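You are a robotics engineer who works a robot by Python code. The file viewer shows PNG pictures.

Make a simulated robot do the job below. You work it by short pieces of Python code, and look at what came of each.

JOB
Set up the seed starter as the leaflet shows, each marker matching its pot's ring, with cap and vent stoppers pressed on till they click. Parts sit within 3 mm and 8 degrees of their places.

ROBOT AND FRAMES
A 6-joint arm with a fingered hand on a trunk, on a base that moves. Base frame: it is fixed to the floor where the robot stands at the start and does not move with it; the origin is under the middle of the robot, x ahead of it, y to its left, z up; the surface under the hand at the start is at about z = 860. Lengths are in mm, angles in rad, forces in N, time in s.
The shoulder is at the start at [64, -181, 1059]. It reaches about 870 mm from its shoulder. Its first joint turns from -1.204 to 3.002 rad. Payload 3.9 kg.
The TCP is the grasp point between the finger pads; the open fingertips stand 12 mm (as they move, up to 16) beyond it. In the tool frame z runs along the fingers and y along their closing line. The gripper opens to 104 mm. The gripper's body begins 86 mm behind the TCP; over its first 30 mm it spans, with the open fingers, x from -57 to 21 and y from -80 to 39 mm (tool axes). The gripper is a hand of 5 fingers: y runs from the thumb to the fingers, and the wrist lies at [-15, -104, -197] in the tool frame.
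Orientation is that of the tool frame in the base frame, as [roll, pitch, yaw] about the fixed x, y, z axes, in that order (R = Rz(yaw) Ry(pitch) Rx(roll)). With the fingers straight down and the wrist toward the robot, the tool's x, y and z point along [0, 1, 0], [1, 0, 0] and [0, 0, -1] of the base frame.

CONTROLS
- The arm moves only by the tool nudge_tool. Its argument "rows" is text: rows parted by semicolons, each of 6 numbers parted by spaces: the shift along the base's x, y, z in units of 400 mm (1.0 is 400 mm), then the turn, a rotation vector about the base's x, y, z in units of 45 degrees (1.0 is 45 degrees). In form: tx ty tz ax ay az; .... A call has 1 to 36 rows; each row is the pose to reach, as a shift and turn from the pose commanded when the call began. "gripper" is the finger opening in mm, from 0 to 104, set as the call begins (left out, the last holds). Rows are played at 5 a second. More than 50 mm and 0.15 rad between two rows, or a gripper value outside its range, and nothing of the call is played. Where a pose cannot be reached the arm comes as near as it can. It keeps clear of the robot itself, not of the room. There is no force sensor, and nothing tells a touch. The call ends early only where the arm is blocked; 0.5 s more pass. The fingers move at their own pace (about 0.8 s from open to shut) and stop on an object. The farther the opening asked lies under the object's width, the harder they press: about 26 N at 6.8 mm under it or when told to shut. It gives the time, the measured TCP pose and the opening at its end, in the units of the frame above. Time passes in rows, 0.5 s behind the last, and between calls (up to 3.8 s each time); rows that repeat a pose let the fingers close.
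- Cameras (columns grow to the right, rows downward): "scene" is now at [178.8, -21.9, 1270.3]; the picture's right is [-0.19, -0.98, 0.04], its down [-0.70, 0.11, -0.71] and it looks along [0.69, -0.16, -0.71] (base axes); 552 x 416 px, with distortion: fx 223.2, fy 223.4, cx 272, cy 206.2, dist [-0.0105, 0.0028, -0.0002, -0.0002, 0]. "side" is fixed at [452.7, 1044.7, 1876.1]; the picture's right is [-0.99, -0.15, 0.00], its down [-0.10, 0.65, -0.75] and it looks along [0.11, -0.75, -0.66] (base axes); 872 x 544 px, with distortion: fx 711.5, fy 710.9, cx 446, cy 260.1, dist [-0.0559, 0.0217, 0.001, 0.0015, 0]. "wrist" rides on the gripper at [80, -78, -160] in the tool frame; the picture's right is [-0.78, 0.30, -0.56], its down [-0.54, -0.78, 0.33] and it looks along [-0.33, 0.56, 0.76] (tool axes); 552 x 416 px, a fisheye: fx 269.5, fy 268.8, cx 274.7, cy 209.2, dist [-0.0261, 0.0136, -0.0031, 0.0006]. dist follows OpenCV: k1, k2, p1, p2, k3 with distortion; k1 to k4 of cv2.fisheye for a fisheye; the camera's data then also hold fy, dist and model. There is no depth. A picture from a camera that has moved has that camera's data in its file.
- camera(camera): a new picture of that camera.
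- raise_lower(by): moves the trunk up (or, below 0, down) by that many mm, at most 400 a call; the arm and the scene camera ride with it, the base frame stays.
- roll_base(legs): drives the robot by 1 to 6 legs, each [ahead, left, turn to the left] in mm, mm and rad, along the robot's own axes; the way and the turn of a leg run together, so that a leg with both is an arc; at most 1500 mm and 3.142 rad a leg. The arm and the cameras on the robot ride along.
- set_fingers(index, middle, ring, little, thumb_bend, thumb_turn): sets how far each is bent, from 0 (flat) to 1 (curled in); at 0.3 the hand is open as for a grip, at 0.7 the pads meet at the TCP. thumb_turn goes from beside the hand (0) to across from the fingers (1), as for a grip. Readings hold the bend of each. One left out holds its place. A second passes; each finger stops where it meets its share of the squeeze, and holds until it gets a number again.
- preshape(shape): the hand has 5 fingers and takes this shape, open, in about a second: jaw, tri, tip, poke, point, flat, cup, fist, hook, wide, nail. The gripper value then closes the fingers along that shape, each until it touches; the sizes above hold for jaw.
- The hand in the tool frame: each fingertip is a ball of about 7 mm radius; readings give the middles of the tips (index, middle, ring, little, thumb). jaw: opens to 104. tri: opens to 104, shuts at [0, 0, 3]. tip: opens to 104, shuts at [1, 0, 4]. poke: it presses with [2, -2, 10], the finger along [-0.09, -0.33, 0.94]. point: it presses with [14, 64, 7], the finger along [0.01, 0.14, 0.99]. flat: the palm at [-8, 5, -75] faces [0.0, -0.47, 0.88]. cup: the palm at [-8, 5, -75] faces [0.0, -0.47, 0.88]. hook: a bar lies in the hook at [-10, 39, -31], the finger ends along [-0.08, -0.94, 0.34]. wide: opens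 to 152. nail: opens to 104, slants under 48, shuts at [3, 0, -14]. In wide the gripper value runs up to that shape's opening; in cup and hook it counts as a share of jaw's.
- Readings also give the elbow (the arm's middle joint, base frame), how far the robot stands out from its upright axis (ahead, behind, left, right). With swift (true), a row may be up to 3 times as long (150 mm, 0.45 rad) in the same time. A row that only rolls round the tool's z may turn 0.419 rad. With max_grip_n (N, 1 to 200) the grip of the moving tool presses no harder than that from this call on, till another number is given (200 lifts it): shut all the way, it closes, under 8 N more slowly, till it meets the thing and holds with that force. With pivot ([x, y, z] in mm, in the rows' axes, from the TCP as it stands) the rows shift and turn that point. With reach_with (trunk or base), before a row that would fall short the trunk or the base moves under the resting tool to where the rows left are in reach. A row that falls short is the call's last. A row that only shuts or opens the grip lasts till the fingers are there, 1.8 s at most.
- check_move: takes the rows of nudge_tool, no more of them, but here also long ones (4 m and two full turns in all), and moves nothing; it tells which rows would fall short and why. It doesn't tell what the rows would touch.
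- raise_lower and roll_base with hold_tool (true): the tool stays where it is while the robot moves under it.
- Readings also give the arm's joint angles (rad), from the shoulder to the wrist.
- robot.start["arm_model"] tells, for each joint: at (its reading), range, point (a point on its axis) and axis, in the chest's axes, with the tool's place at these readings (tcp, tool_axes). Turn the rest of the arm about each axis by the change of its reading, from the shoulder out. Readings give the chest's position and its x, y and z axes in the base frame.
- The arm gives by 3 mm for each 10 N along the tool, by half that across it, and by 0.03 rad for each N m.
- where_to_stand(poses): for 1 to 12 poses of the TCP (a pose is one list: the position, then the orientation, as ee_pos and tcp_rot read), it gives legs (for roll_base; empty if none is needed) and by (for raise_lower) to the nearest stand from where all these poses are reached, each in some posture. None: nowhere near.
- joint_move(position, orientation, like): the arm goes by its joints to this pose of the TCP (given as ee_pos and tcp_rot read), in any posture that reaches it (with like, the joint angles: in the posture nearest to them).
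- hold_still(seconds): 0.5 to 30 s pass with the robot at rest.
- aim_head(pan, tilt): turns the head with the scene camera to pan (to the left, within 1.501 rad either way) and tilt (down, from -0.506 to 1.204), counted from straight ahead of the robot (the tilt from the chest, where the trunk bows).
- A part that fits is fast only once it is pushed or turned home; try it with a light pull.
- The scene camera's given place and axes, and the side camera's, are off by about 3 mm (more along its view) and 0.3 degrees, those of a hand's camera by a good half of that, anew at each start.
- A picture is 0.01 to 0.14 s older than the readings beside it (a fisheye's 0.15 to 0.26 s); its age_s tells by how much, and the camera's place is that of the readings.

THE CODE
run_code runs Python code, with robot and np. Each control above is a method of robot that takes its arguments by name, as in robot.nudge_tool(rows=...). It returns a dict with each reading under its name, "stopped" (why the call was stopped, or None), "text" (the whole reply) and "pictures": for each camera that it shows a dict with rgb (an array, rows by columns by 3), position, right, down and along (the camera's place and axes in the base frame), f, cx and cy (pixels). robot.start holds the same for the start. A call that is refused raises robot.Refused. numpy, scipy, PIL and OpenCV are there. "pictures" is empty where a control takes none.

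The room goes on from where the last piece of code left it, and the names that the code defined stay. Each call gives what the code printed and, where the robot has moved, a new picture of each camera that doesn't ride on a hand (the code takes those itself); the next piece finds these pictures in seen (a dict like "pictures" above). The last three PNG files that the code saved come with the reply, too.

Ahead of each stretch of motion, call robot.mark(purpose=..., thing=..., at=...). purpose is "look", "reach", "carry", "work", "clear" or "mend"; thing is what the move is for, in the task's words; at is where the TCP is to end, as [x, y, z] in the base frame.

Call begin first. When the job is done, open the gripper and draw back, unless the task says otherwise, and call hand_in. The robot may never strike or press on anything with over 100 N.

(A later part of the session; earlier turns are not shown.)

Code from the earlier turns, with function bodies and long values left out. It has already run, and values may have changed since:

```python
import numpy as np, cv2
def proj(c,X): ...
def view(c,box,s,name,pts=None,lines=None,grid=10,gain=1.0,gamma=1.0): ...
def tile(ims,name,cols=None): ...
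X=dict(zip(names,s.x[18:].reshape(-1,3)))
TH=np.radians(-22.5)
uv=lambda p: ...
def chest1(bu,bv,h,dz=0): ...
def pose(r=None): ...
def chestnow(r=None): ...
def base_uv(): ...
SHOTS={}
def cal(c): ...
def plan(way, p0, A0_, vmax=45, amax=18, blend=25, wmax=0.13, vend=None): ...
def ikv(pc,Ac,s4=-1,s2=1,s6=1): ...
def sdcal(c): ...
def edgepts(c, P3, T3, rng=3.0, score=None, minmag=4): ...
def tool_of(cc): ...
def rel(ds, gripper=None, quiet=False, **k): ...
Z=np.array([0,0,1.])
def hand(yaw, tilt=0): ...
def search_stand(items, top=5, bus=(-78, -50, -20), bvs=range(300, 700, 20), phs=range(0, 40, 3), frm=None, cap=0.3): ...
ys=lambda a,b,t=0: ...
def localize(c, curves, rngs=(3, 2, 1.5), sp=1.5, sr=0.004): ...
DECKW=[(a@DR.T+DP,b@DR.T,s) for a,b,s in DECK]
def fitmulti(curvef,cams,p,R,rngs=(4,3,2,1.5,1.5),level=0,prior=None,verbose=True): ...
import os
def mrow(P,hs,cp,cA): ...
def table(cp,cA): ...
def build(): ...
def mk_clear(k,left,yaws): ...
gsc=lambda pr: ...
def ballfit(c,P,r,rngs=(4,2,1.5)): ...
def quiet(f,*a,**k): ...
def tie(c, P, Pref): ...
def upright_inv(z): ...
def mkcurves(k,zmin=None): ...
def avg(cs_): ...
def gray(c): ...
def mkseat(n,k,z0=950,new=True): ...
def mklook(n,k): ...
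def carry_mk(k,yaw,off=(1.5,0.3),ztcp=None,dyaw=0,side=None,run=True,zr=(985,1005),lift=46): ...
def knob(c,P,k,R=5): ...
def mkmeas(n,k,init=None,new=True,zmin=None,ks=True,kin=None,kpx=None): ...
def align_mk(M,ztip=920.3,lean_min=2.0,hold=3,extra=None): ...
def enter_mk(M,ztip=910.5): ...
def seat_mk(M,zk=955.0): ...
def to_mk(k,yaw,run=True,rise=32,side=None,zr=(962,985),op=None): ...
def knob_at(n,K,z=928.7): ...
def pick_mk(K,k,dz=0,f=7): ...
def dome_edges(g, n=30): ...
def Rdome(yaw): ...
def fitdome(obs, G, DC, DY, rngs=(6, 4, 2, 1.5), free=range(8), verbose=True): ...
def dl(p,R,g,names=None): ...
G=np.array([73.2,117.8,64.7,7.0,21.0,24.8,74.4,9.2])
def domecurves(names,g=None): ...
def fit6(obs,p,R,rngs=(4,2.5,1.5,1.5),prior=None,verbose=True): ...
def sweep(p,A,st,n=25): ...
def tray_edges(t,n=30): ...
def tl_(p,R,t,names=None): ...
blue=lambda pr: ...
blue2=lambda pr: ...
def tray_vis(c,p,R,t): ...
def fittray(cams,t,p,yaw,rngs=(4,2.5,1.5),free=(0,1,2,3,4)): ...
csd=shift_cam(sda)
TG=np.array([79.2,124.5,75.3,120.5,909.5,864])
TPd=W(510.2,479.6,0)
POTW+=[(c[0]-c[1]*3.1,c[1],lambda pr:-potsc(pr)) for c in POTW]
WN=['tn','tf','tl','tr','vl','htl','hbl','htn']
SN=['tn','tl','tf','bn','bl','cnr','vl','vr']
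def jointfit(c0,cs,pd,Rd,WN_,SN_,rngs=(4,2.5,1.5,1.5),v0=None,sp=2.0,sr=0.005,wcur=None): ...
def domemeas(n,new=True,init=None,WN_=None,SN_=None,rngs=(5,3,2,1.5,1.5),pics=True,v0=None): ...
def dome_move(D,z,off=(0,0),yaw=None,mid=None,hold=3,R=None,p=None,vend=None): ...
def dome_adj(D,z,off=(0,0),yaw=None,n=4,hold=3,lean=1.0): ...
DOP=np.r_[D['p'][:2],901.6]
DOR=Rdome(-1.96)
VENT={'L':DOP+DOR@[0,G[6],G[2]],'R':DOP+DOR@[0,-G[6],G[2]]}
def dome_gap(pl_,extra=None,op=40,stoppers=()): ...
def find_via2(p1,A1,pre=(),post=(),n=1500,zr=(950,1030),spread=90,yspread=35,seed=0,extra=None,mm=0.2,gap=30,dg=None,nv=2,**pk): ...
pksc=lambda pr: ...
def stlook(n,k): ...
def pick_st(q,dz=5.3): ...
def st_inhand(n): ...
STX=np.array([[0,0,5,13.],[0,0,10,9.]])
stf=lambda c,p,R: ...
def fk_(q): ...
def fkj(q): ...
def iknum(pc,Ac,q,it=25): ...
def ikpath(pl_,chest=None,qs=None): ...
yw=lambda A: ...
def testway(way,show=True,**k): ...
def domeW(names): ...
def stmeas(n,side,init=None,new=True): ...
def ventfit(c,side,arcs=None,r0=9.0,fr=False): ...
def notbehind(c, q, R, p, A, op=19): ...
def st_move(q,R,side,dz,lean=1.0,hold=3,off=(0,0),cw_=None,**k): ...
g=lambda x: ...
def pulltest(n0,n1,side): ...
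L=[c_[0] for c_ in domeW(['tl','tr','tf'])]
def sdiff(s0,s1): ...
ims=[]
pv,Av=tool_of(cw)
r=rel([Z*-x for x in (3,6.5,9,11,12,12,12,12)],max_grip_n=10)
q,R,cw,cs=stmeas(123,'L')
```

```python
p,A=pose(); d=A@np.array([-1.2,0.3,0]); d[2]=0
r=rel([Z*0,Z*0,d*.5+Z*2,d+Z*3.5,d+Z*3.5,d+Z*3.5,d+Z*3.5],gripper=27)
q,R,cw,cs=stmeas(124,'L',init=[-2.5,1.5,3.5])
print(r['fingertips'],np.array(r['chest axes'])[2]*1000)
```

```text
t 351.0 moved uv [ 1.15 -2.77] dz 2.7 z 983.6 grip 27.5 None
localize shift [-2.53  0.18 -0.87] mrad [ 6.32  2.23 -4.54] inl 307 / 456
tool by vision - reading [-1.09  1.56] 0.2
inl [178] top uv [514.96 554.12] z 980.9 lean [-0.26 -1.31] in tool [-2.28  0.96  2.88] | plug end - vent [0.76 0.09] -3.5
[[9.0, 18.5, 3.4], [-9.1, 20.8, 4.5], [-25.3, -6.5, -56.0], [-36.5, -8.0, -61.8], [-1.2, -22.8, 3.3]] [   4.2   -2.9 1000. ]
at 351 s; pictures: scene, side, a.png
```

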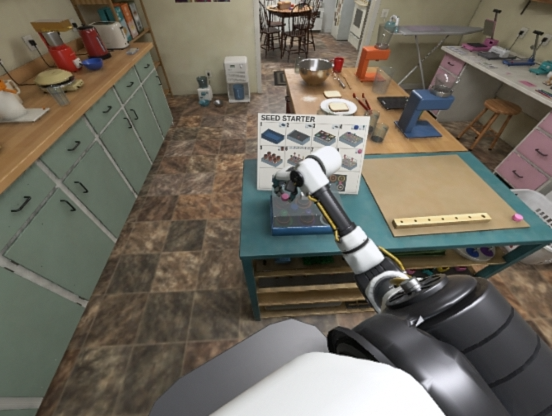

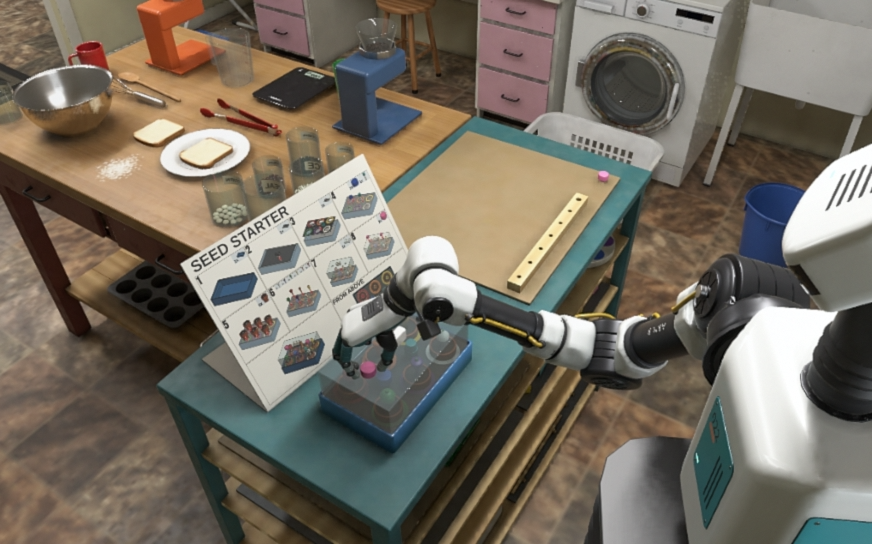

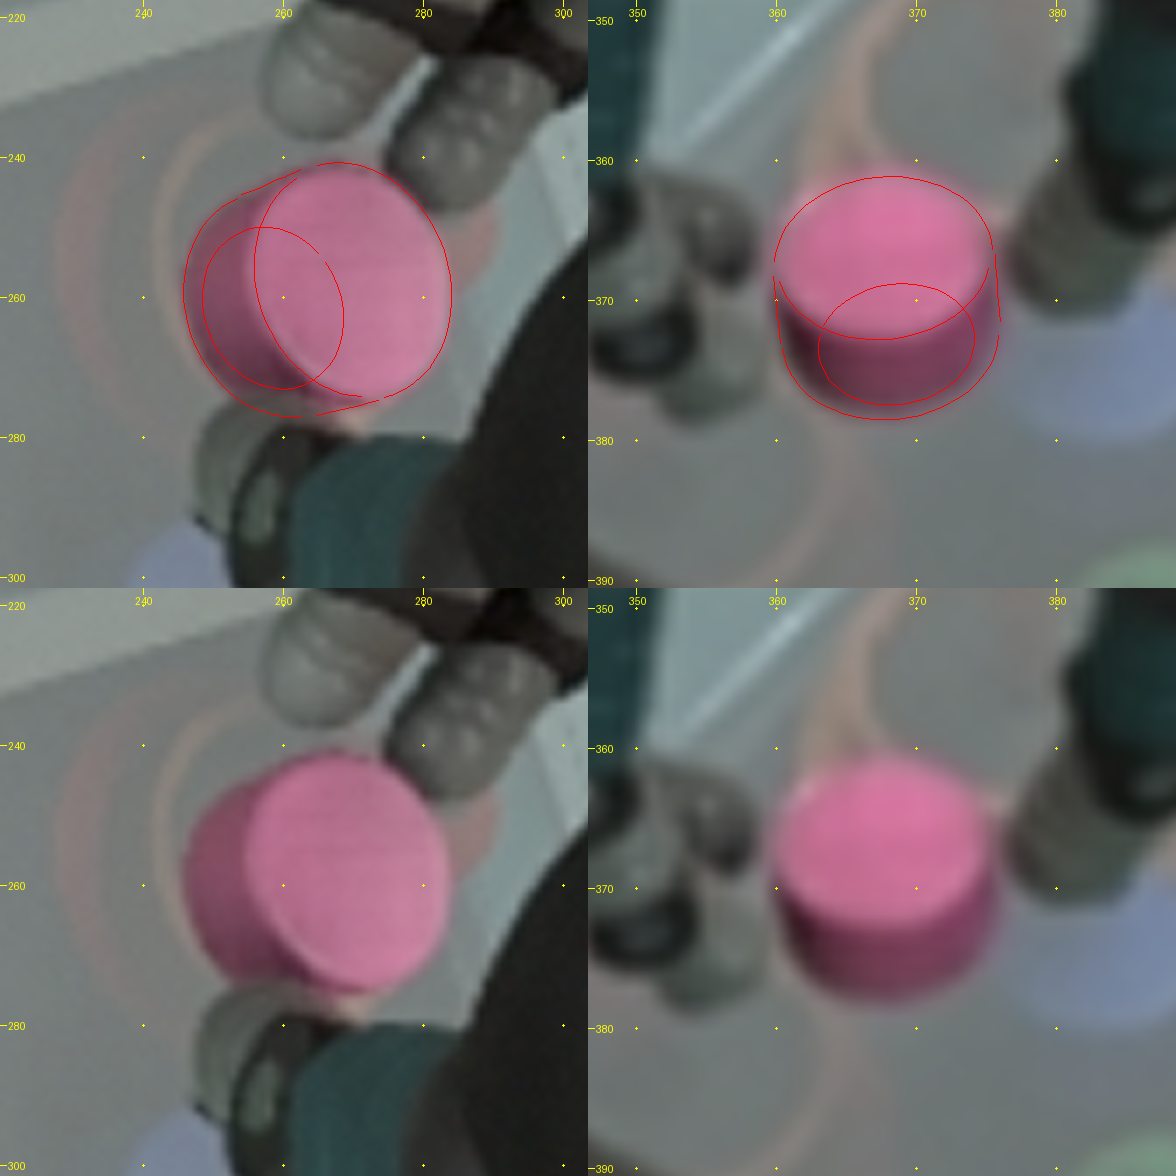

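```python
robot.mark(purpose='work',thing='first vent stopper',at=[float(x) for x in VENT['L']+Z*16])
r=rel([Z*-x for x in (0,0.3,0.6,2,4,6.5,9,11.5,13.5,14,14,14,14)],gripper=10,max_grip_n=24)
print(r['fingertips'],r['tcp_rot'],np.array(r['chest axes'])[2]*1000)
q,R,cw,cs=stmeas(125,'L',init=[-2.3,1.0,2.0])
```

```text
t 354.1 moved uv [-1.58  1.73] dz -3.5 z 980.1 grip 18.0 None
[[8.2, 13.2, 3.0], [-8.5, 15.2, 3.0], [-25.1, -5.5, -64.9], [-37.6, -6.0, -71.2], [-0.4, -16.0, 2.4]] [3.101, 0.016, 1.879] [   1.6   -1.9 1000. ]
localize shift [-2.84  1.19 -0.7 ] mrad [ 9.21  4.79 -4.82] inl 291 / 447
tool by vision - reading [-0.64 -0.25] -0.0
inl [129] top uv [515.38 555.  ] z 978.4 lean [-0.57  1.13] in tool [-2.56  2.77  1.89] | plug end - vent [1.28 0.2 ] -6.0
at 354 s; pictures: scene, side, a.png
```

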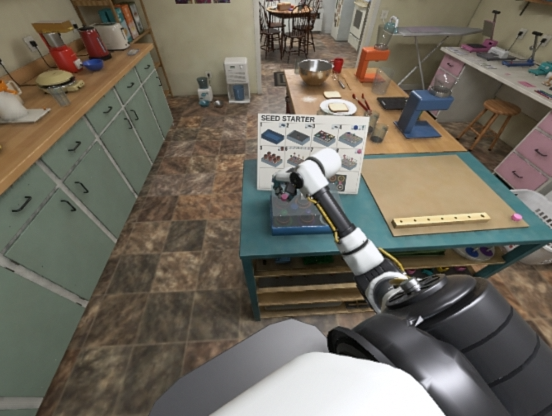

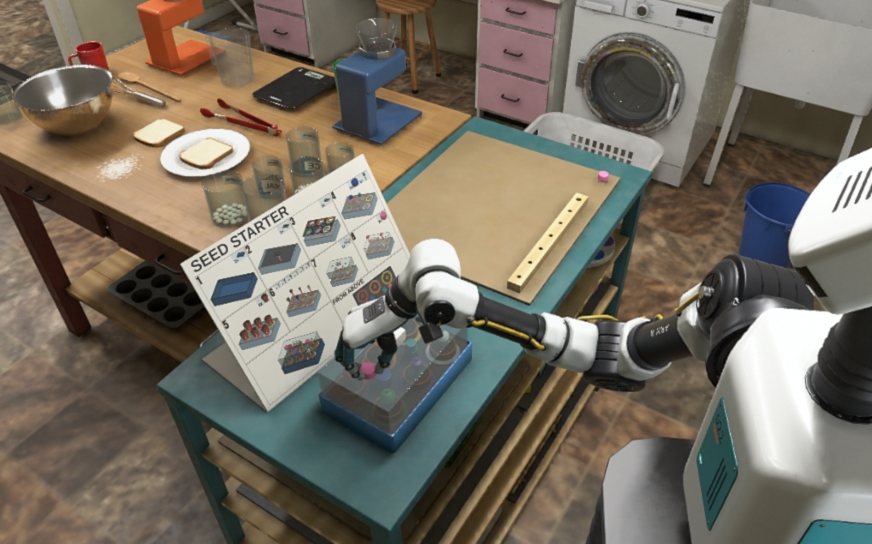

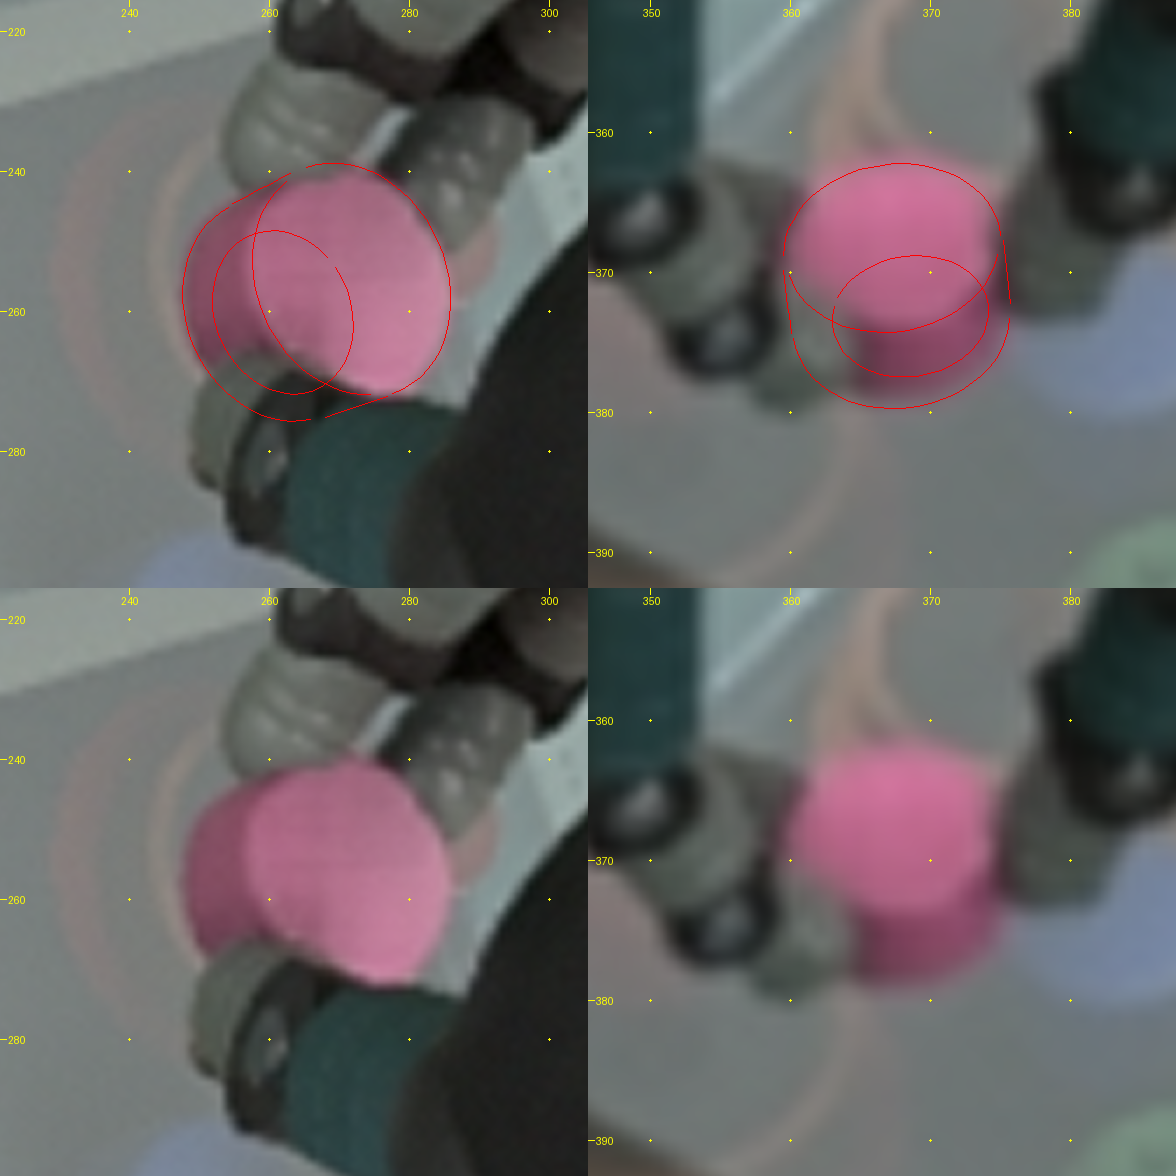

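```python
r=rel([Z*x for x in (3,6,9,11.5,13.5,14.5,14.5,14.5,14.5)],max_grip_n=14)
print(r['fingertips'],r['tcp_rot'],np.array(r['chest axes'])[2]*1000)
q,R,cw,cs=stmeas(126,'L',init=[-2.3,1.0,2.0])
cA_,cB_=pulltest(124,126,'L')
s0,s1=sdcal(SHOTS['sd124']),sdcal(SHOTS['sd126'])
tile([view(cA_,(120,150,320,350),3,'t.png',lines=L,grid=50,gamma=.8),view(cB_,(120,150,320,350),3,'t.png',lines=L,grid=50,gamma=.8),view(s1,(305,310,455,460),4,'t.png',grid=50),view(sdiff(s0,s1),(305,310,455,460),4,'t.png',grid=50)],'b.png',cols=2); os.remove('t.png')
```

```text
t 356.0 moved uv [ 1.  -1.1] dz 2.6 z 982.7 grip 19.1 None
[[8.1, 14.0, 3.9], [-10.2, 17.5, 4.6], [-25.5, -3.8, -66.7], [-37.6, -6.0, -71.2], [-0.4, -16.0, 2.4]] [3.111, 0.011, 1.879] [   4.2   -2.8 1000. ]
localize shift [-4.18 -0.12 -0.03] mrad [10.65  8.38 -4.7 ] inl 295 / 438
tool by vision - reading [-1.64 -0.14] 0.7
inl [125] top uv [516.11 553.77] z 980.4 lean [3.37 0.3 ] in tool [-3.21  3.13  3.21] | plug end - vent [ 0.77 -0.77] -4.0
124 tool [511.87 554.97] 984.8
126 tool [511.31 554.36] 983.8
at 356 s; pictures: scene, side, a.png, b.png
```

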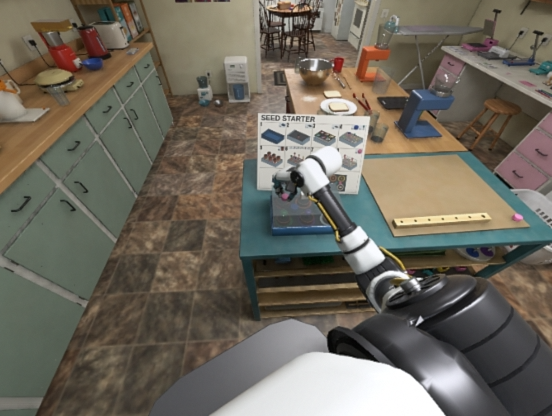

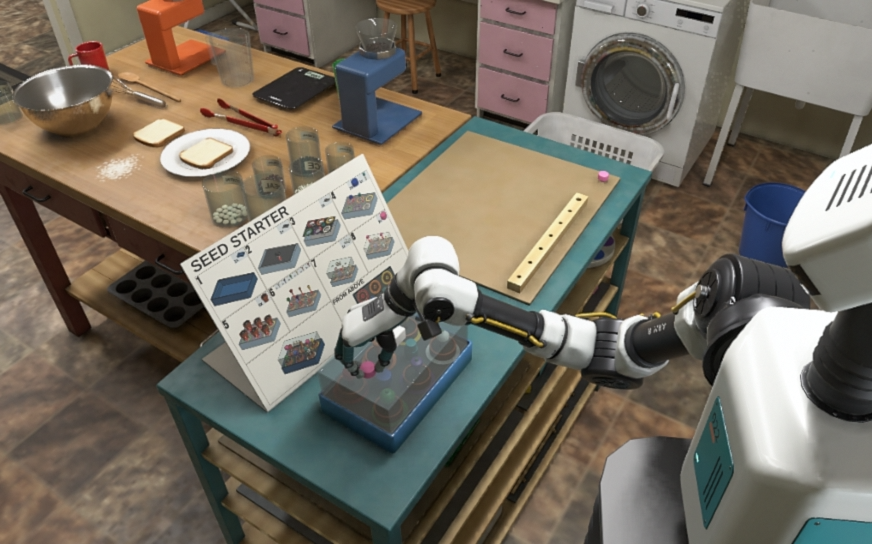

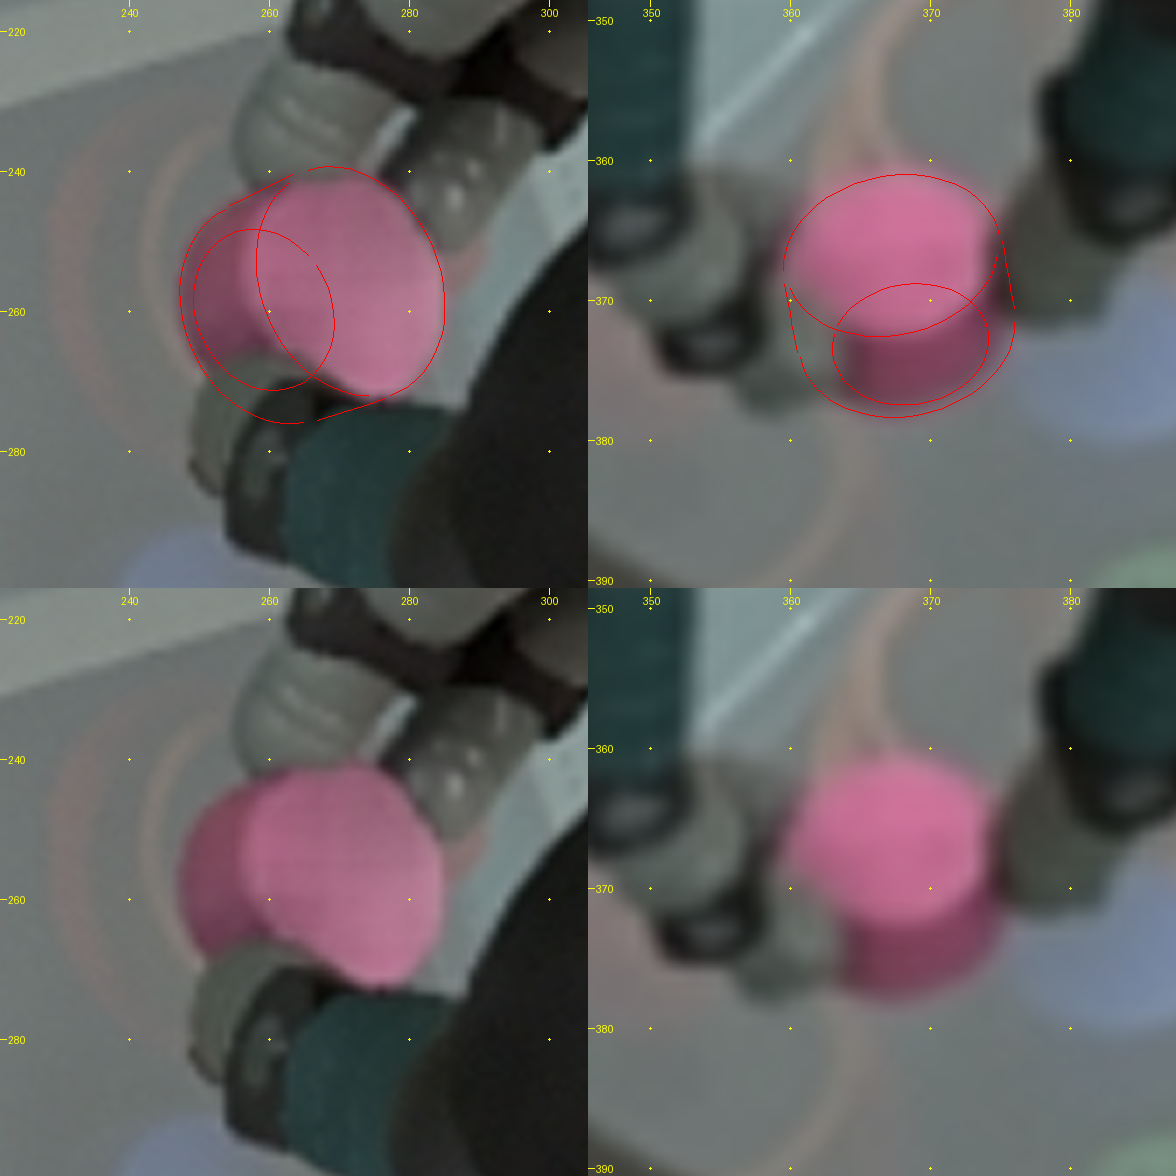

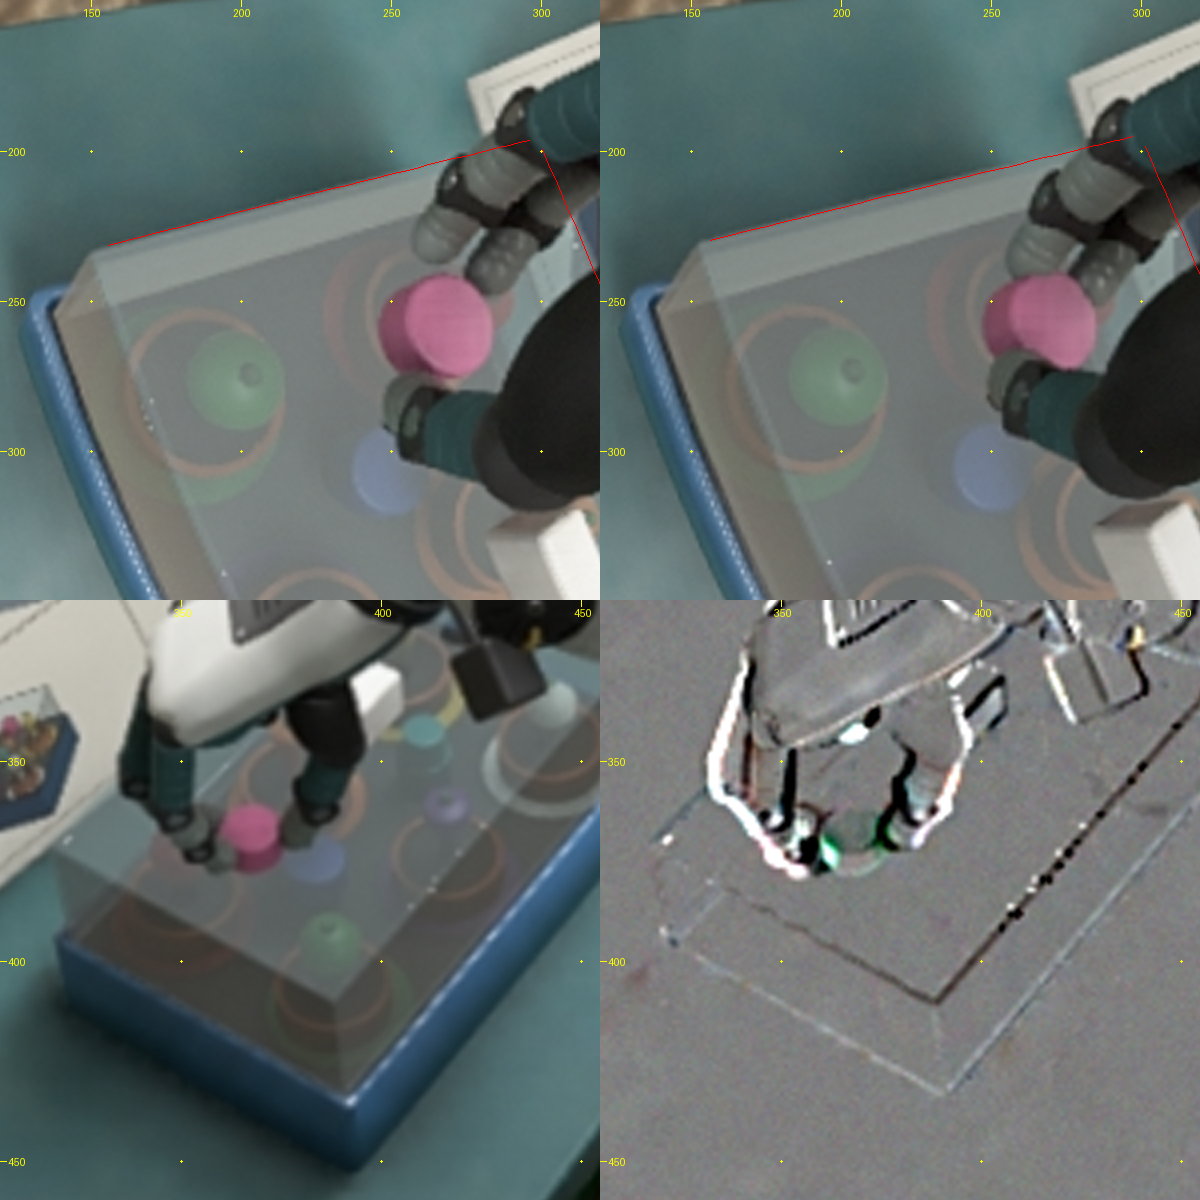

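```python
sA,sB,sC=[sdcal(SHOTS['sd%d'%n]) for n in (124,125,126)]
tile([view(sdiff(sA,sB),(305,295,485,460),4,'t.png',grid=50),view(sdiff(sB,sC),(305,295,485,460),4,'t.png',grid=50)],'a.png',cols=2); os.remove('t.png')
print(list(dome_edges(G).keys()))
def edgeoff(c,names,rng=2.0):
    o={}
    for k,(Pm,Dm,_) in zip(names,domeW(names)):
        e,ok,nn=edgepts(c,Pm,Dm,rng,None,minmag=1.5); d=((e-proj(c,Pm))*nn).sum(1)
        n=len(d); o[k]=[round(float(np.median(d[s][ok[s]])),2) if ok[s].any() else None for s in (slice(0,n//3),slice(n//3,2*n//3),slice(2*n//3,n))]
    return o
NM=[k for k in dome_edges(G).keys()]
for s_ in (sA,sB,sC):
    s_['position']=csd['position']; print(edgeoff(s_,NM))
```

```text
['tn', 'tf', 'tl', 'tr', 'bn', 'bf', 'bl', 'br', 'htn', 'htf', 'htl', 'htr', 'hbn', 'hbf', 'hbl', 'hbr', 'cnl', 'cnr', 'cfl', 'cfr', 'vl', 'vr']
{'tn': [0.16, 0.25, -0.08], 'tf': [0.25, 1.15, 0.2], 'tl': [0.45, 0.36, -0.02], 'tr': [1.12, -0.09, 1.06], 'bn': [0.5, 0.3, 0.18], 'bf': [-0.84, -0.35, -0.7], 'bl': [1.49, 1.45, 1.33], 'br': [0.34, -0.85, -1.11], 'htn': [0.23, 0.18, 0.09], 'htf': [0.76, 0.36, 0.76], 'htl': [None, None, -1.9], 'htr': [0.54, 0.67, 0.56], 'hbn': [-0.69, -1.07, 0.16], 'hbf': [-0.06, None, 0.42], 'hbl': [None, -1.36, -1.15], 'hbr': [-1.6, -0.23, 1.17], 'cnl': [-0.63, -0.81, -0.79], 'cnr': [0.82, 0.13, 0.05], 'cfl': [0.19, 0.04, -0.22], 'cfr': [-0.08, -0.43, -0.74], 'vl': [1.15, 0.31, 1.67], 'vr': [-0.66, -0.57, -0.52]}
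{'tn': [0.23, 0.21, -0.03], 'tf': [1.07, 1.03, 0.35], 'tl': [1.13, 1.02, 0.57], 'tr': [0.19, 0.44, 0.67], 'bn': [0.49, 0.28, 0.12], 'bf': [0.68, -0.69, -0.84], 'bl': [1.48, 1.45, 1.32], 'br': [-0.06, 0.58, -0.02], 'htn': [0.26, 0.21, 0.21], 'htf': [-0.84, -0.26, 0.56], 'htl': [0.34, 1.01, 0.41], 'htr': [-0.24, -0.1, -0.46], 'hbn': [-0.69, -0.3, 0.92], 'hbf': [-0.03, 0.56, -0.83], 'hbl': [0.5, 1.09, 0.99], 'hbr': [1.15, None, 1.24], 'cnl': [-1.34, -1.42, -1.35], 'cnr': [0.7, -0.23, -1.02], 'cfl': [0.95, 0.51, -0.03], 'cfr': [-0.41, 0.02, 0.12], 'vl': [-0.68, 0.82, -0.07], 'vr': [-0.26, -0.35, 0.32]}
{'tn': [-0.77, -0.92, -1.2], 'tf': [-0.32, 0.76, 0.31], 'tl': [0.02, 0.14, 0.0], 'tr': [0.17, -0.58, -0.6], 'bn': [0.53, 0.35, 0.23], 'bf': [-0.57, -1.15, -0.91], 'bl': [1.46, 1.37, 1.22], 'br': [0.8, -1.01, 0.03], 'htn': [-0.64, -0.64, 0.94], 'htf': [1.39, 1.24, 0.49], 'htl': [None, -1.83, 0.39], 'htr': [0.66, 0.76, 0.74], 'hbn': [-1.4, -1.52, -0.67], 'hbf': [0.79, -1.16, 0.06], 'hbl': [-1.41, -0.59, -0.22], 'hbr': [-1.03, -1.64, None], 'cnl': [-0.52, -0.94, -1.14], 'cnr': [0.62, -0.17, -0.36], 'cfl': [0.45, 0.38, -0.12], 'cfr': [-0.29, -0.42, -0.43], 'vl': [0.04, -0.06, 1.15], 'vr': [-0.6, -0.16, 0.13]}
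at 356 s; pictures: a.png
```

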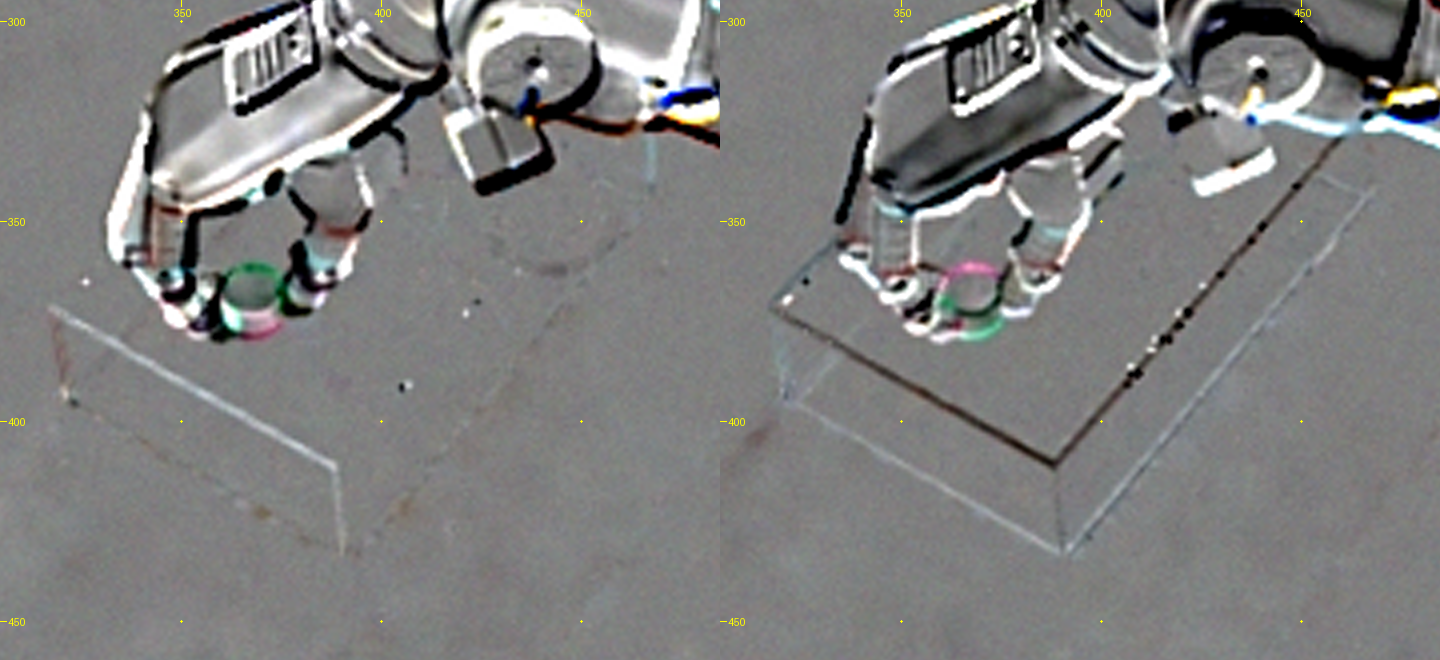

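```python
print(TG,TPd,WN,SN)
def domefit(n,WN_=('tl','tf','tn','cnl','vr','htl','htn','hbn'),SN_=('tn','tl','cnl','htn'),p0=None,R0=None):
    w=SHOTS['w%d'%n]; cs=sdcal(SHOTS['sd%d'%n]); cs['position']=csd['position']
    cw=quiet(localize,cal(w),DECKW+POTW+TRAYW if 'TRAYW' in globals() else DECKW+POTW,rngs=(4,2.5,1.5),sp=2,sr=.005)
    cw,pd,Rd,v=quiet(jointfit,cal(w),cs,DOP if p0 is None else p0,DOR if R0 is None else R0,list(WN_),list(SN_),rngs=(3,2,1.5,1.5))
    vl=pd+Rd@(DOR.T@(VENT['L']-DOP))
    print(n,'centre',uv(pd-TPd),round(pd[2],1),'lean',np.degrees(uv(Rd[:,2])),'yaw',round(np.degrees(np.arctan2(Rd[1,0],Rd[0,0])-TH),2),'vent L',uv(vl),round(vl[2],1)); return pd,Rd,cw,cs
for n in (121,123,124,125,126): o=domefit(n)
```

```text
[ 79.2 124.5  75.3 120.5 909.5 864. ] [654.9  247.85   0.  ] ['tn', 'tf', 'tl', 'tr', 'vl', 'htl', 'hbl', 'htn'] ['tn', 'tl', 'tf', 'bn', 'bl', 'cnr', 'vl', 'vr']
121 centre [ 0.53 -0.76] 903.2 lean [-0.16  0.96] yaw -2.42 vent L [514.   554.54] 966.7
123 centre [ 1.02 -0.52] 902.7 lean [-0.23  0.75] yaw -2.43 vent L [514.42 554.55] 966.4
124 centre [ 0.68 -0.64] 903.0 lean [-0.14  0.87] yaw -2.41 vent L [514.15 554.57] 966.6
125 centre [1.02 0.61] 902.7 lean [-0.24  0.77] yaw -2.37 vent L [514.33 555.71] 966.4
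126 centre [ 0.57 -0.48] 904.0 lean [0.75 0.85] yaw -2.48 vent L [515.13 554.7 ] 967.5
at 356 s; pictures: none, as the robot has not moved
```

```python
r=rel([Z*x for x in (1.3,2.5,2.5,2.5,2.5)])
print(r['fingertips'],r['tcp_rot'])
q,R,cw,cs=stmeas(127,'L',init=[-2.3,1.0,2.5])
o=domefit(127,p0=o[0],R0=o[1])
sD=sdcal(SHOTS['sd127'])
tile([view(sD,(305,295,485,460),4,'t.png',grid=50),view(sdiff(sC,sD),(305,295,485,460),4,'t.png',grid=50)],'b.png',cols=2); os.remove('t.png')
```

```text
t 357.1 moved uv [0.29 0.34] dz 3.1 z 985.8 grip 19.7 None
[[9.1, 13.7, 2.7], [-10.2, 17.5, 4.6], [-25.5, -3.8, -66.7], [-37.6, -6.0, -71.2], [-0.4, -16.0, 2.4]] [3.111, 0.011, 1.877]
localize shift [-5.72 -0.54 -0.86] mrad [17.12 10.47 -2.16] inl 276 / 464
tool by vision - reading [-2.2 -0.7] 0.2
inl [135] top uv [515.71 553.21] z 982.5 lean [-0.73 -2.36] in tool [-3.37  2.77  3.68] | plug end - vent [ 1.67 -0.49] -1.9
127 centre [0.79 0.44] 905.1 lean [0.75 0.1 ] yaw -2.38 vent L [515.22 554.78] 969.6
at 357 s; pictures: scene, side, a.png, b.png
```

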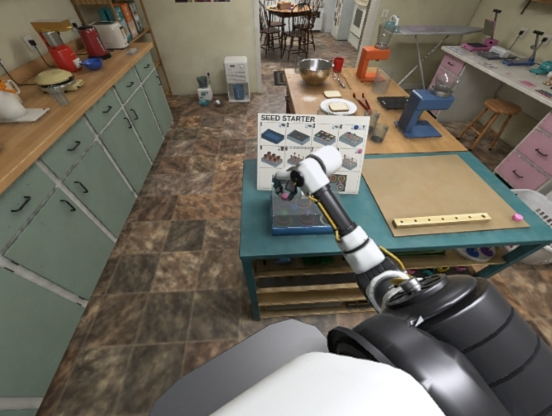

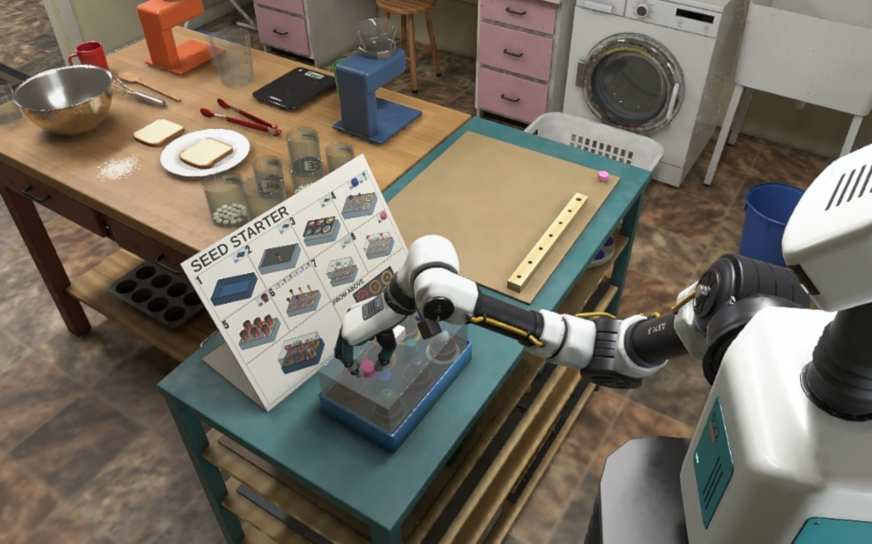

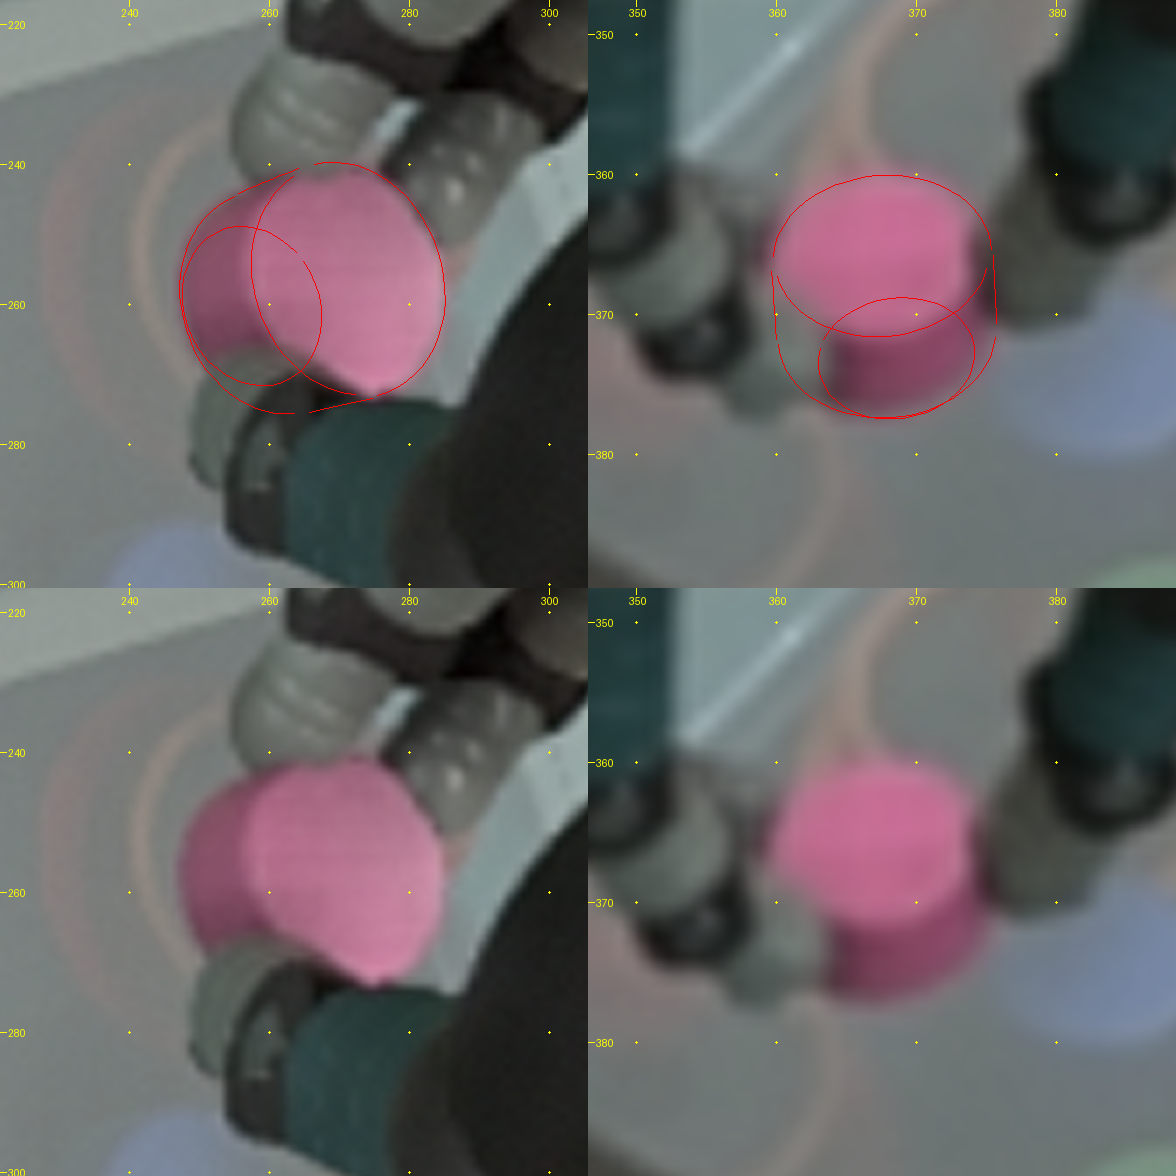

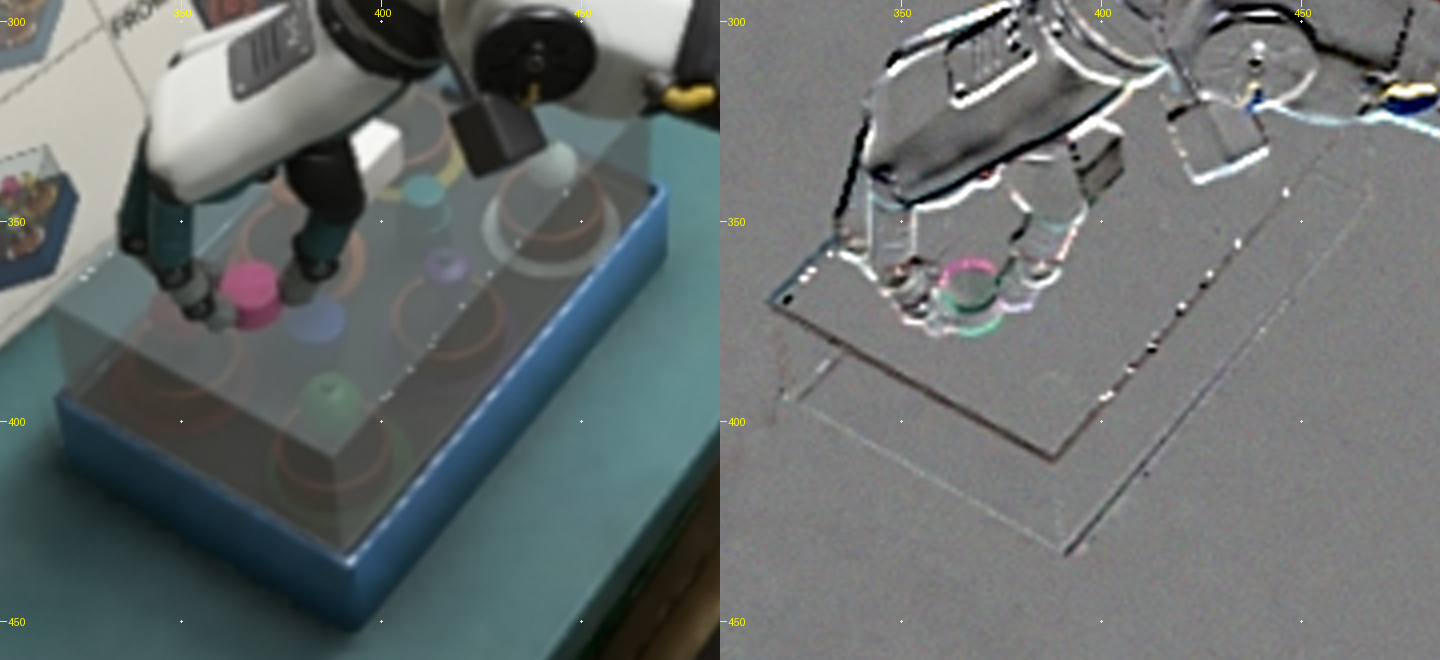

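```python
print(X['pinkB'],uv(X['pinkB']))
PB=np.r_[X['pinkB'][:2],888.]
items={'pinkB':(PB,ys(-100,40)),'ventR':(VENT['R']+Z*14,ys(25,55))}
Rr_=search_stand(items,top=12,bus=(-78,-50,-20,10),bvs=range(160,620,20),phs=range(-12,40,3),frm=(-74,647,24.4),cap=0.4)
print(base_uv())
```

```text
[ 279.88 -452.02  885.08] [ 431.56 -310.51]
   (0.21, (-78, 380, 24), {'pinkB': ((-90, 0), 0.21), 'ventR': ((55, 0), 0.22)})
   (0.2, (-78, 360, 24), {'pinkB': ((-95, 0), 0.25), 'ventR': ((55, 0), 0.2)})
   (0.19, (-78, 400, 21), {'pinkB': ((-65, 0), 0.19), 'ventR': ((50, 0), 0.21)})
   (0.19, (-78, 380, 21), {'pinkB': ((-80, 0), 0.3), 'ventR': ((50, 0), 0.19)})
   (0.19, (-78, 340, 24), {'pinkB': ((-100, 0), 0.27), 'ventR': ((50, 0), 0.19)})
   (0.18, (-50, 400, 21), {'pinkB': ((-90, 0), 0.24), 'ventR': ((55, 0), 0.18)})
   (0.18, (-78, 360, 21), {'pinkB': ((-90, 0), 0.35), 'ventR': ((50, 0), 0.18)})
   (0.18, (-78, 380, 18), {'pinkB': ((-70, 0), 0.33), 'ventR': ((50, 0), 0.18)})
   (0.18, (-78, 340, 21), {'pinkB': ((-95, 0), 0.42), 'ventR': ((55, 0), 0.18)})
   (0.17, (-50, 420, 18), {'pinkB': ((-65, 0), 0.19), 'ventR': ((50, 0), 0.17)})
   (0.17, (-78, 400, 18), {'pinkB': ((-60, 0), 0.17), 'ventR': ((45, 0), 0.19)})
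   (0.16, (-78, 360, 18), {'pinkB': ((-80, 0), 0.42), 'ventR': ((55, 0), 0.16)})
[-74.14 647.52  24.39]
at 357 s; pictures: none, as the robot has not moved
```

```python
import contextlib
@contextlib.contextmanager
def pretend(p,A,st):
    g=globals(); po,cn=g['pose'],g['chestnow']
    g['pose']=lambda r=None:(np.array(p),A); g['chestnow']=lambda r=None:chest1(st[0],st[1],TH+np.radians(st[2]))
    try: yield
    finally: g['pose'],g['chestnow']=po,cn
for st,yp,yv in (((-78,380,21),-80,50),((-78,400,21),-70,45),((-78,420,18),-55,45)):
    print('=====',st)
    with pretend(PB-Z*1,hand(yp),st):
        wy=find_via2(VENT['R']+Z*30,hand(yv),pre=[(PB+Z*35,hand(yp))],extra=STX,mm=0.25,gap=35,dg=(9,lambda pl_:dome_gap(pl_,STX,19,('L',))),nv=2,n=600)
        pl_=plan(wy,PB-Z,hand(yp)); cp,cA=chestnow(); qq,_=ikv((np.array([p for p,A in pl_])-cp)@cA,cA.T@np.array([A for p,A in pl_]),-1,1,1)
        qq,m,sv=iknum((np.array([p for p,A in pl_])-cp)@cA,cA.T@np.array([A for p,A in pl_]),qq); print(np.round(np.c_[qq,m,sv].T,2))
```

```text
===== (-78, 380, 21)
leaf gap 109 dome gap 9.1
[0.35 0.47 0.37 0.28 0.24 0.25 0.31 0.34 0.27 0.25 0.28 0.34 0.41 0.48 0.51 0.51 0.45 0.39 0.33 0.28 0.26]
[[ 432.  435.  450.  466.  482.  498.  514.  526.  525.  524.  522.  520.  518.  516.  515.  514.  513.  511.  510.  509.  509.]
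 [-311. -303. -273. -240. -206. -173. -140. -105.  -62.  -19.   25.   68.  112.  155.  197.  239.  281.  323.  365.  394.  405.]
 [ 899.  920.  928.  933.  937.  942.  946.  951.  957.  963.  969.  975.  981.  987.  989.  990.  992.  993.  995.  996.  996.]
 [ -80.  -78.  -72.  -64.  -57.  -50.  -43.  -36.  -28.  -21.  -14.   -7.   -0.    7.   14.   21.   29.   36.   43.   48.   50.]]
[[ 0.12 -0.01 -0.15 -0.22 -0.23 -0.19 -0.13 -0.08 -0.12 -0.11 -0.07 -0.01  0.06  0.14  0.21  0.28  0.34  0.4   0.46  0.51  0.52]
 [ 1.04  1.12  1.17  1.2   1.21  1.18  1.14  1.1   1.1   1.08  1.02  0.93  0.82  0.7   0.57  0.45  0.33  0.22  0.11  0.05  0.02]
 [-0.   -0.   -0.   -0.   -0.   -0.   -0.   -0.   -0.   -0.   -0.   -0.   -0.   -0.   -0.   -0.   -0.   -0.   -0.   -0.   -0.  ]
 [ 0.75  0.9   1.08  1.2   1.29  1.35  1.39  1.45  1.57  1.67  1.75  1.81  1.86  1.89  1.9   1.89  1.86  1.82  1.76  1.71  1.69]
 [ 0.45  0.55  0.61  0.62  0.61  0.59  0.56  0.55  0.56  0.55  0.54  0.52  0.5   0.48  0.45  0.42  0.39  0.37  0.34  0.33  0.32]
 [-1.02 -1.07 -1.06 -1.04 -1.02 -1.03 -1.04 -1.06 -1.06 -1.09 -1.14 -1.21 -1.29 -1.37 -1.43 -1.49 -1.54 -1.58 -1.61 -1.62 -1.63]
 [ 1.32  1.38  1.42  1.42  1.38  1.29  1.17  1.06  1.04  0.97  0.87  0.74  0.59  0.44  0.28  0.13 -0.02 -0.15 -0.28 -0.37 -0.4 ]
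 [ 0.71  0.87  0.95  0.93  0.92  0.96  0.97  0.95  0.94  0.84  0.76  0.7   0.65  0.62  0.58  0.52  0.47  0.43  0.4   0.39  0.38]
 [ 0.09  0.09  0.1   0.09  0.1   0.11  0.12  0.14  0.13  0.14  0.15  0.17  0.2   0.23  0.26  0.29  0.32  0.34  0.37  0.39  0.39]]
===== (-78, 400, 21)
leaf gap 105 dome gap 10.7
[0.24 0.39 0.34 0.24 0.22 0.27 0.35 0.31 0.26 0.27 0.31 0.38 0.46 0.54 0.53 0.47 0.41 0.36 0.31 0.29]
[[ 432.  436.  454.  474.  493.  513.  531.  535.  534.  532.  530.  529.  527.  525.  522.  518.  515.  512.  510.  509.]
 [-311. -302. -267. -228. -190. -151. -112.  -70.  -27.   16.   59.  103.  146.  189.  233.  276.  320.  364.  393.  405.]
 [ 899.  921.  930.  936.  942.  949.  955.  961.  968.  974.  981.  987.  994.  996.  996.  996.  996.  996.  996.  996.]
 [ -70.  -68.  -62.  -55.  -47.  -40.  -33.  -27.  -21.  -15.   -8.   -2.    4.   10.   17.   24.   31.   38.   43.   45.]]
[[ 0.15 -0.04 -0.2  -0.26 -0.24 -0.16 -0.06 -0.08 -0.1  -0.07 -0.02  0.06  0.14  0.21  0.27  0.33  0.38  0.44  0.47  0.49]
 [ 1.06  1.14  1.21  1.25  1.24  1.19  1.13  1.13  1.12  1.08  1.    0.9   0.79  0.66  0.53  0.4   0.28  0.16  0.09  0.06]
 [-0.   -0.   -0.   -0.   -0.   -0.   -0.   -0.   -0.   -0.   -0.   -0.   -0.   -0.   -0.   -0.   -0.   -0.   -0.   -0.  ]
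 [ 0.65  0.84  1.03  1.16  1.25  1.31  1.36  1.47  1.58  1.68  1.75  1.81  1.85  1.87  1.88  1.86  1.84  1.79  1.75  1.74]
 [ 0.55  0.65  0.71  0.72  0.7   0.66  0.64  0.63  0.63  0.61  0.59  0.56  0.53  0.49  0.45  0.41  0.38  0.34  0.31  0.31]
 [-0.86 -0.91 -0.9  -0.88 -0.89 -0.93 -0.98 -1.   -1.02 -1.08 -1.15 -1.23 -1.33 -1.4  -1.47 -1.52 -1.56 -1.6  -1.61 -1.62]
 [ 1.07  1.17  1.24  1.25  1.2   1.08  0.95  0.92  0.9   0.84  0.74  0.62  0.49  0.35  0.21  0.06 -0.07 -0.2  -0.29 -0.32]
 [ 0.61  0.8   0.95  0.89  0.91  0.99  1.03  1.01  0.93  0.84  0.76  0.71  0.67  0.6   0.54  0.49  0.44  0.41  0.4   0.39]
 [ 0.07  0.08  0.09  0.08  0.09  0.11  0.13  0.13  0.13  0.14  0.16  0.18  0.21  0.24  0.27  0.3   0.33  0.35  0.37  0.38]]
===== (-78, 420, 18)
leaf gap 129 dome gap 9.1
[-1.    0.22  0.33 -1.   -1.   -1.   -1.   -1.   -1.   -1.    0.03  0.26  0.41  0.48  0.5   0.41  0.35  0.3   0.28]
[[ 432.  433.  437.  442.  446.  451.  456.  460.  465.  470.  475.  480.  485.  490.  495.  499.  504.  508.  509.]
 [-310. -300. -259. -215. -170. -126.  -82.  -37.    7.   51.   95.  139.  184.  229.  273.  318.  363.  393.  405.]
 [ 900.  921.  929.  935.  940.  945.  951.  957.  964.  971.  977.  984.  988.  990.  991.  993.  995.  996.  996.]
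 [ -55.  -54.  -48.  -41.  -35.  -28.  -22.  -16.  -10.   -4.    2.    8.   15.   21.   27.   33.   39.   43.   45.]]
[[ 0.83  0.19 -0.24 -0.57 -0.36 -0.48 -0.54 -0.51 -0.44 -0.2  -0.66 -0.06  0.08  0.19  0.28  0.37  0.44  0.49  0.51]
 [ 0.97  1.09  1.24  1.41  1.26  1.32  1.37  1.36  1.32  1.1   1.64  0.94  0.75  0.57  0.41  0.27  0.15  0.07  0.04]
 [-0.   -0.   -0.   -0.   -0.   -0.   -0.   -0.   -0.   -0.   -0.   -0.   -0.   -0.   -0.   -0.   -0.   -0.   -0.  ]
 [ 0.    0.67  1.04  1.26  1.46  1.62  1.75  1.83  1.87  1.9   1.92  1.96  1.97  1.95  1.92  1.86  1.8   1.74  1.71]
 [ 0.51  0.73  0.86  0.89  0.89  0.92  0.94  0.9   0.82  0.75  0.56  0.65  0.6   0.54  0.48  0.42  0.36  0.33  0.32]
 [-0.59 -0.78 -0.72 -0.57 -0.77 -0.74 -0.73 -0.76 -0.81 -1.02 -0.57 -1.17 -1.32 -1.44 -1.52 -1.58 -1.61 -1.62 -1.62]
 [ 0.22  0.65  0.94  1.19  0.96  1.01  1.02  0.99  0.93  0.69  1.33  0.52  0.33  0.16  0.01 -0.13 -0.26 -0.34 -0.37]
 [-1.    0.64  0.91 -1.   -1.   -1.   -1.   -1.   -1.   -1.    0.49  0.55  0.54  0.56  0.49  0.43  0.4   0.39  0.38]
 [ 0.07  0.06  0.08  0.03  0.09  0.06  0.04  0.03  0.04  0.12  0.07  0.15  0.21  0.25  0.29  0.32  0.35  0.38  0.39]]
at 357 s; pictures: none, as the robot has not moved
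```

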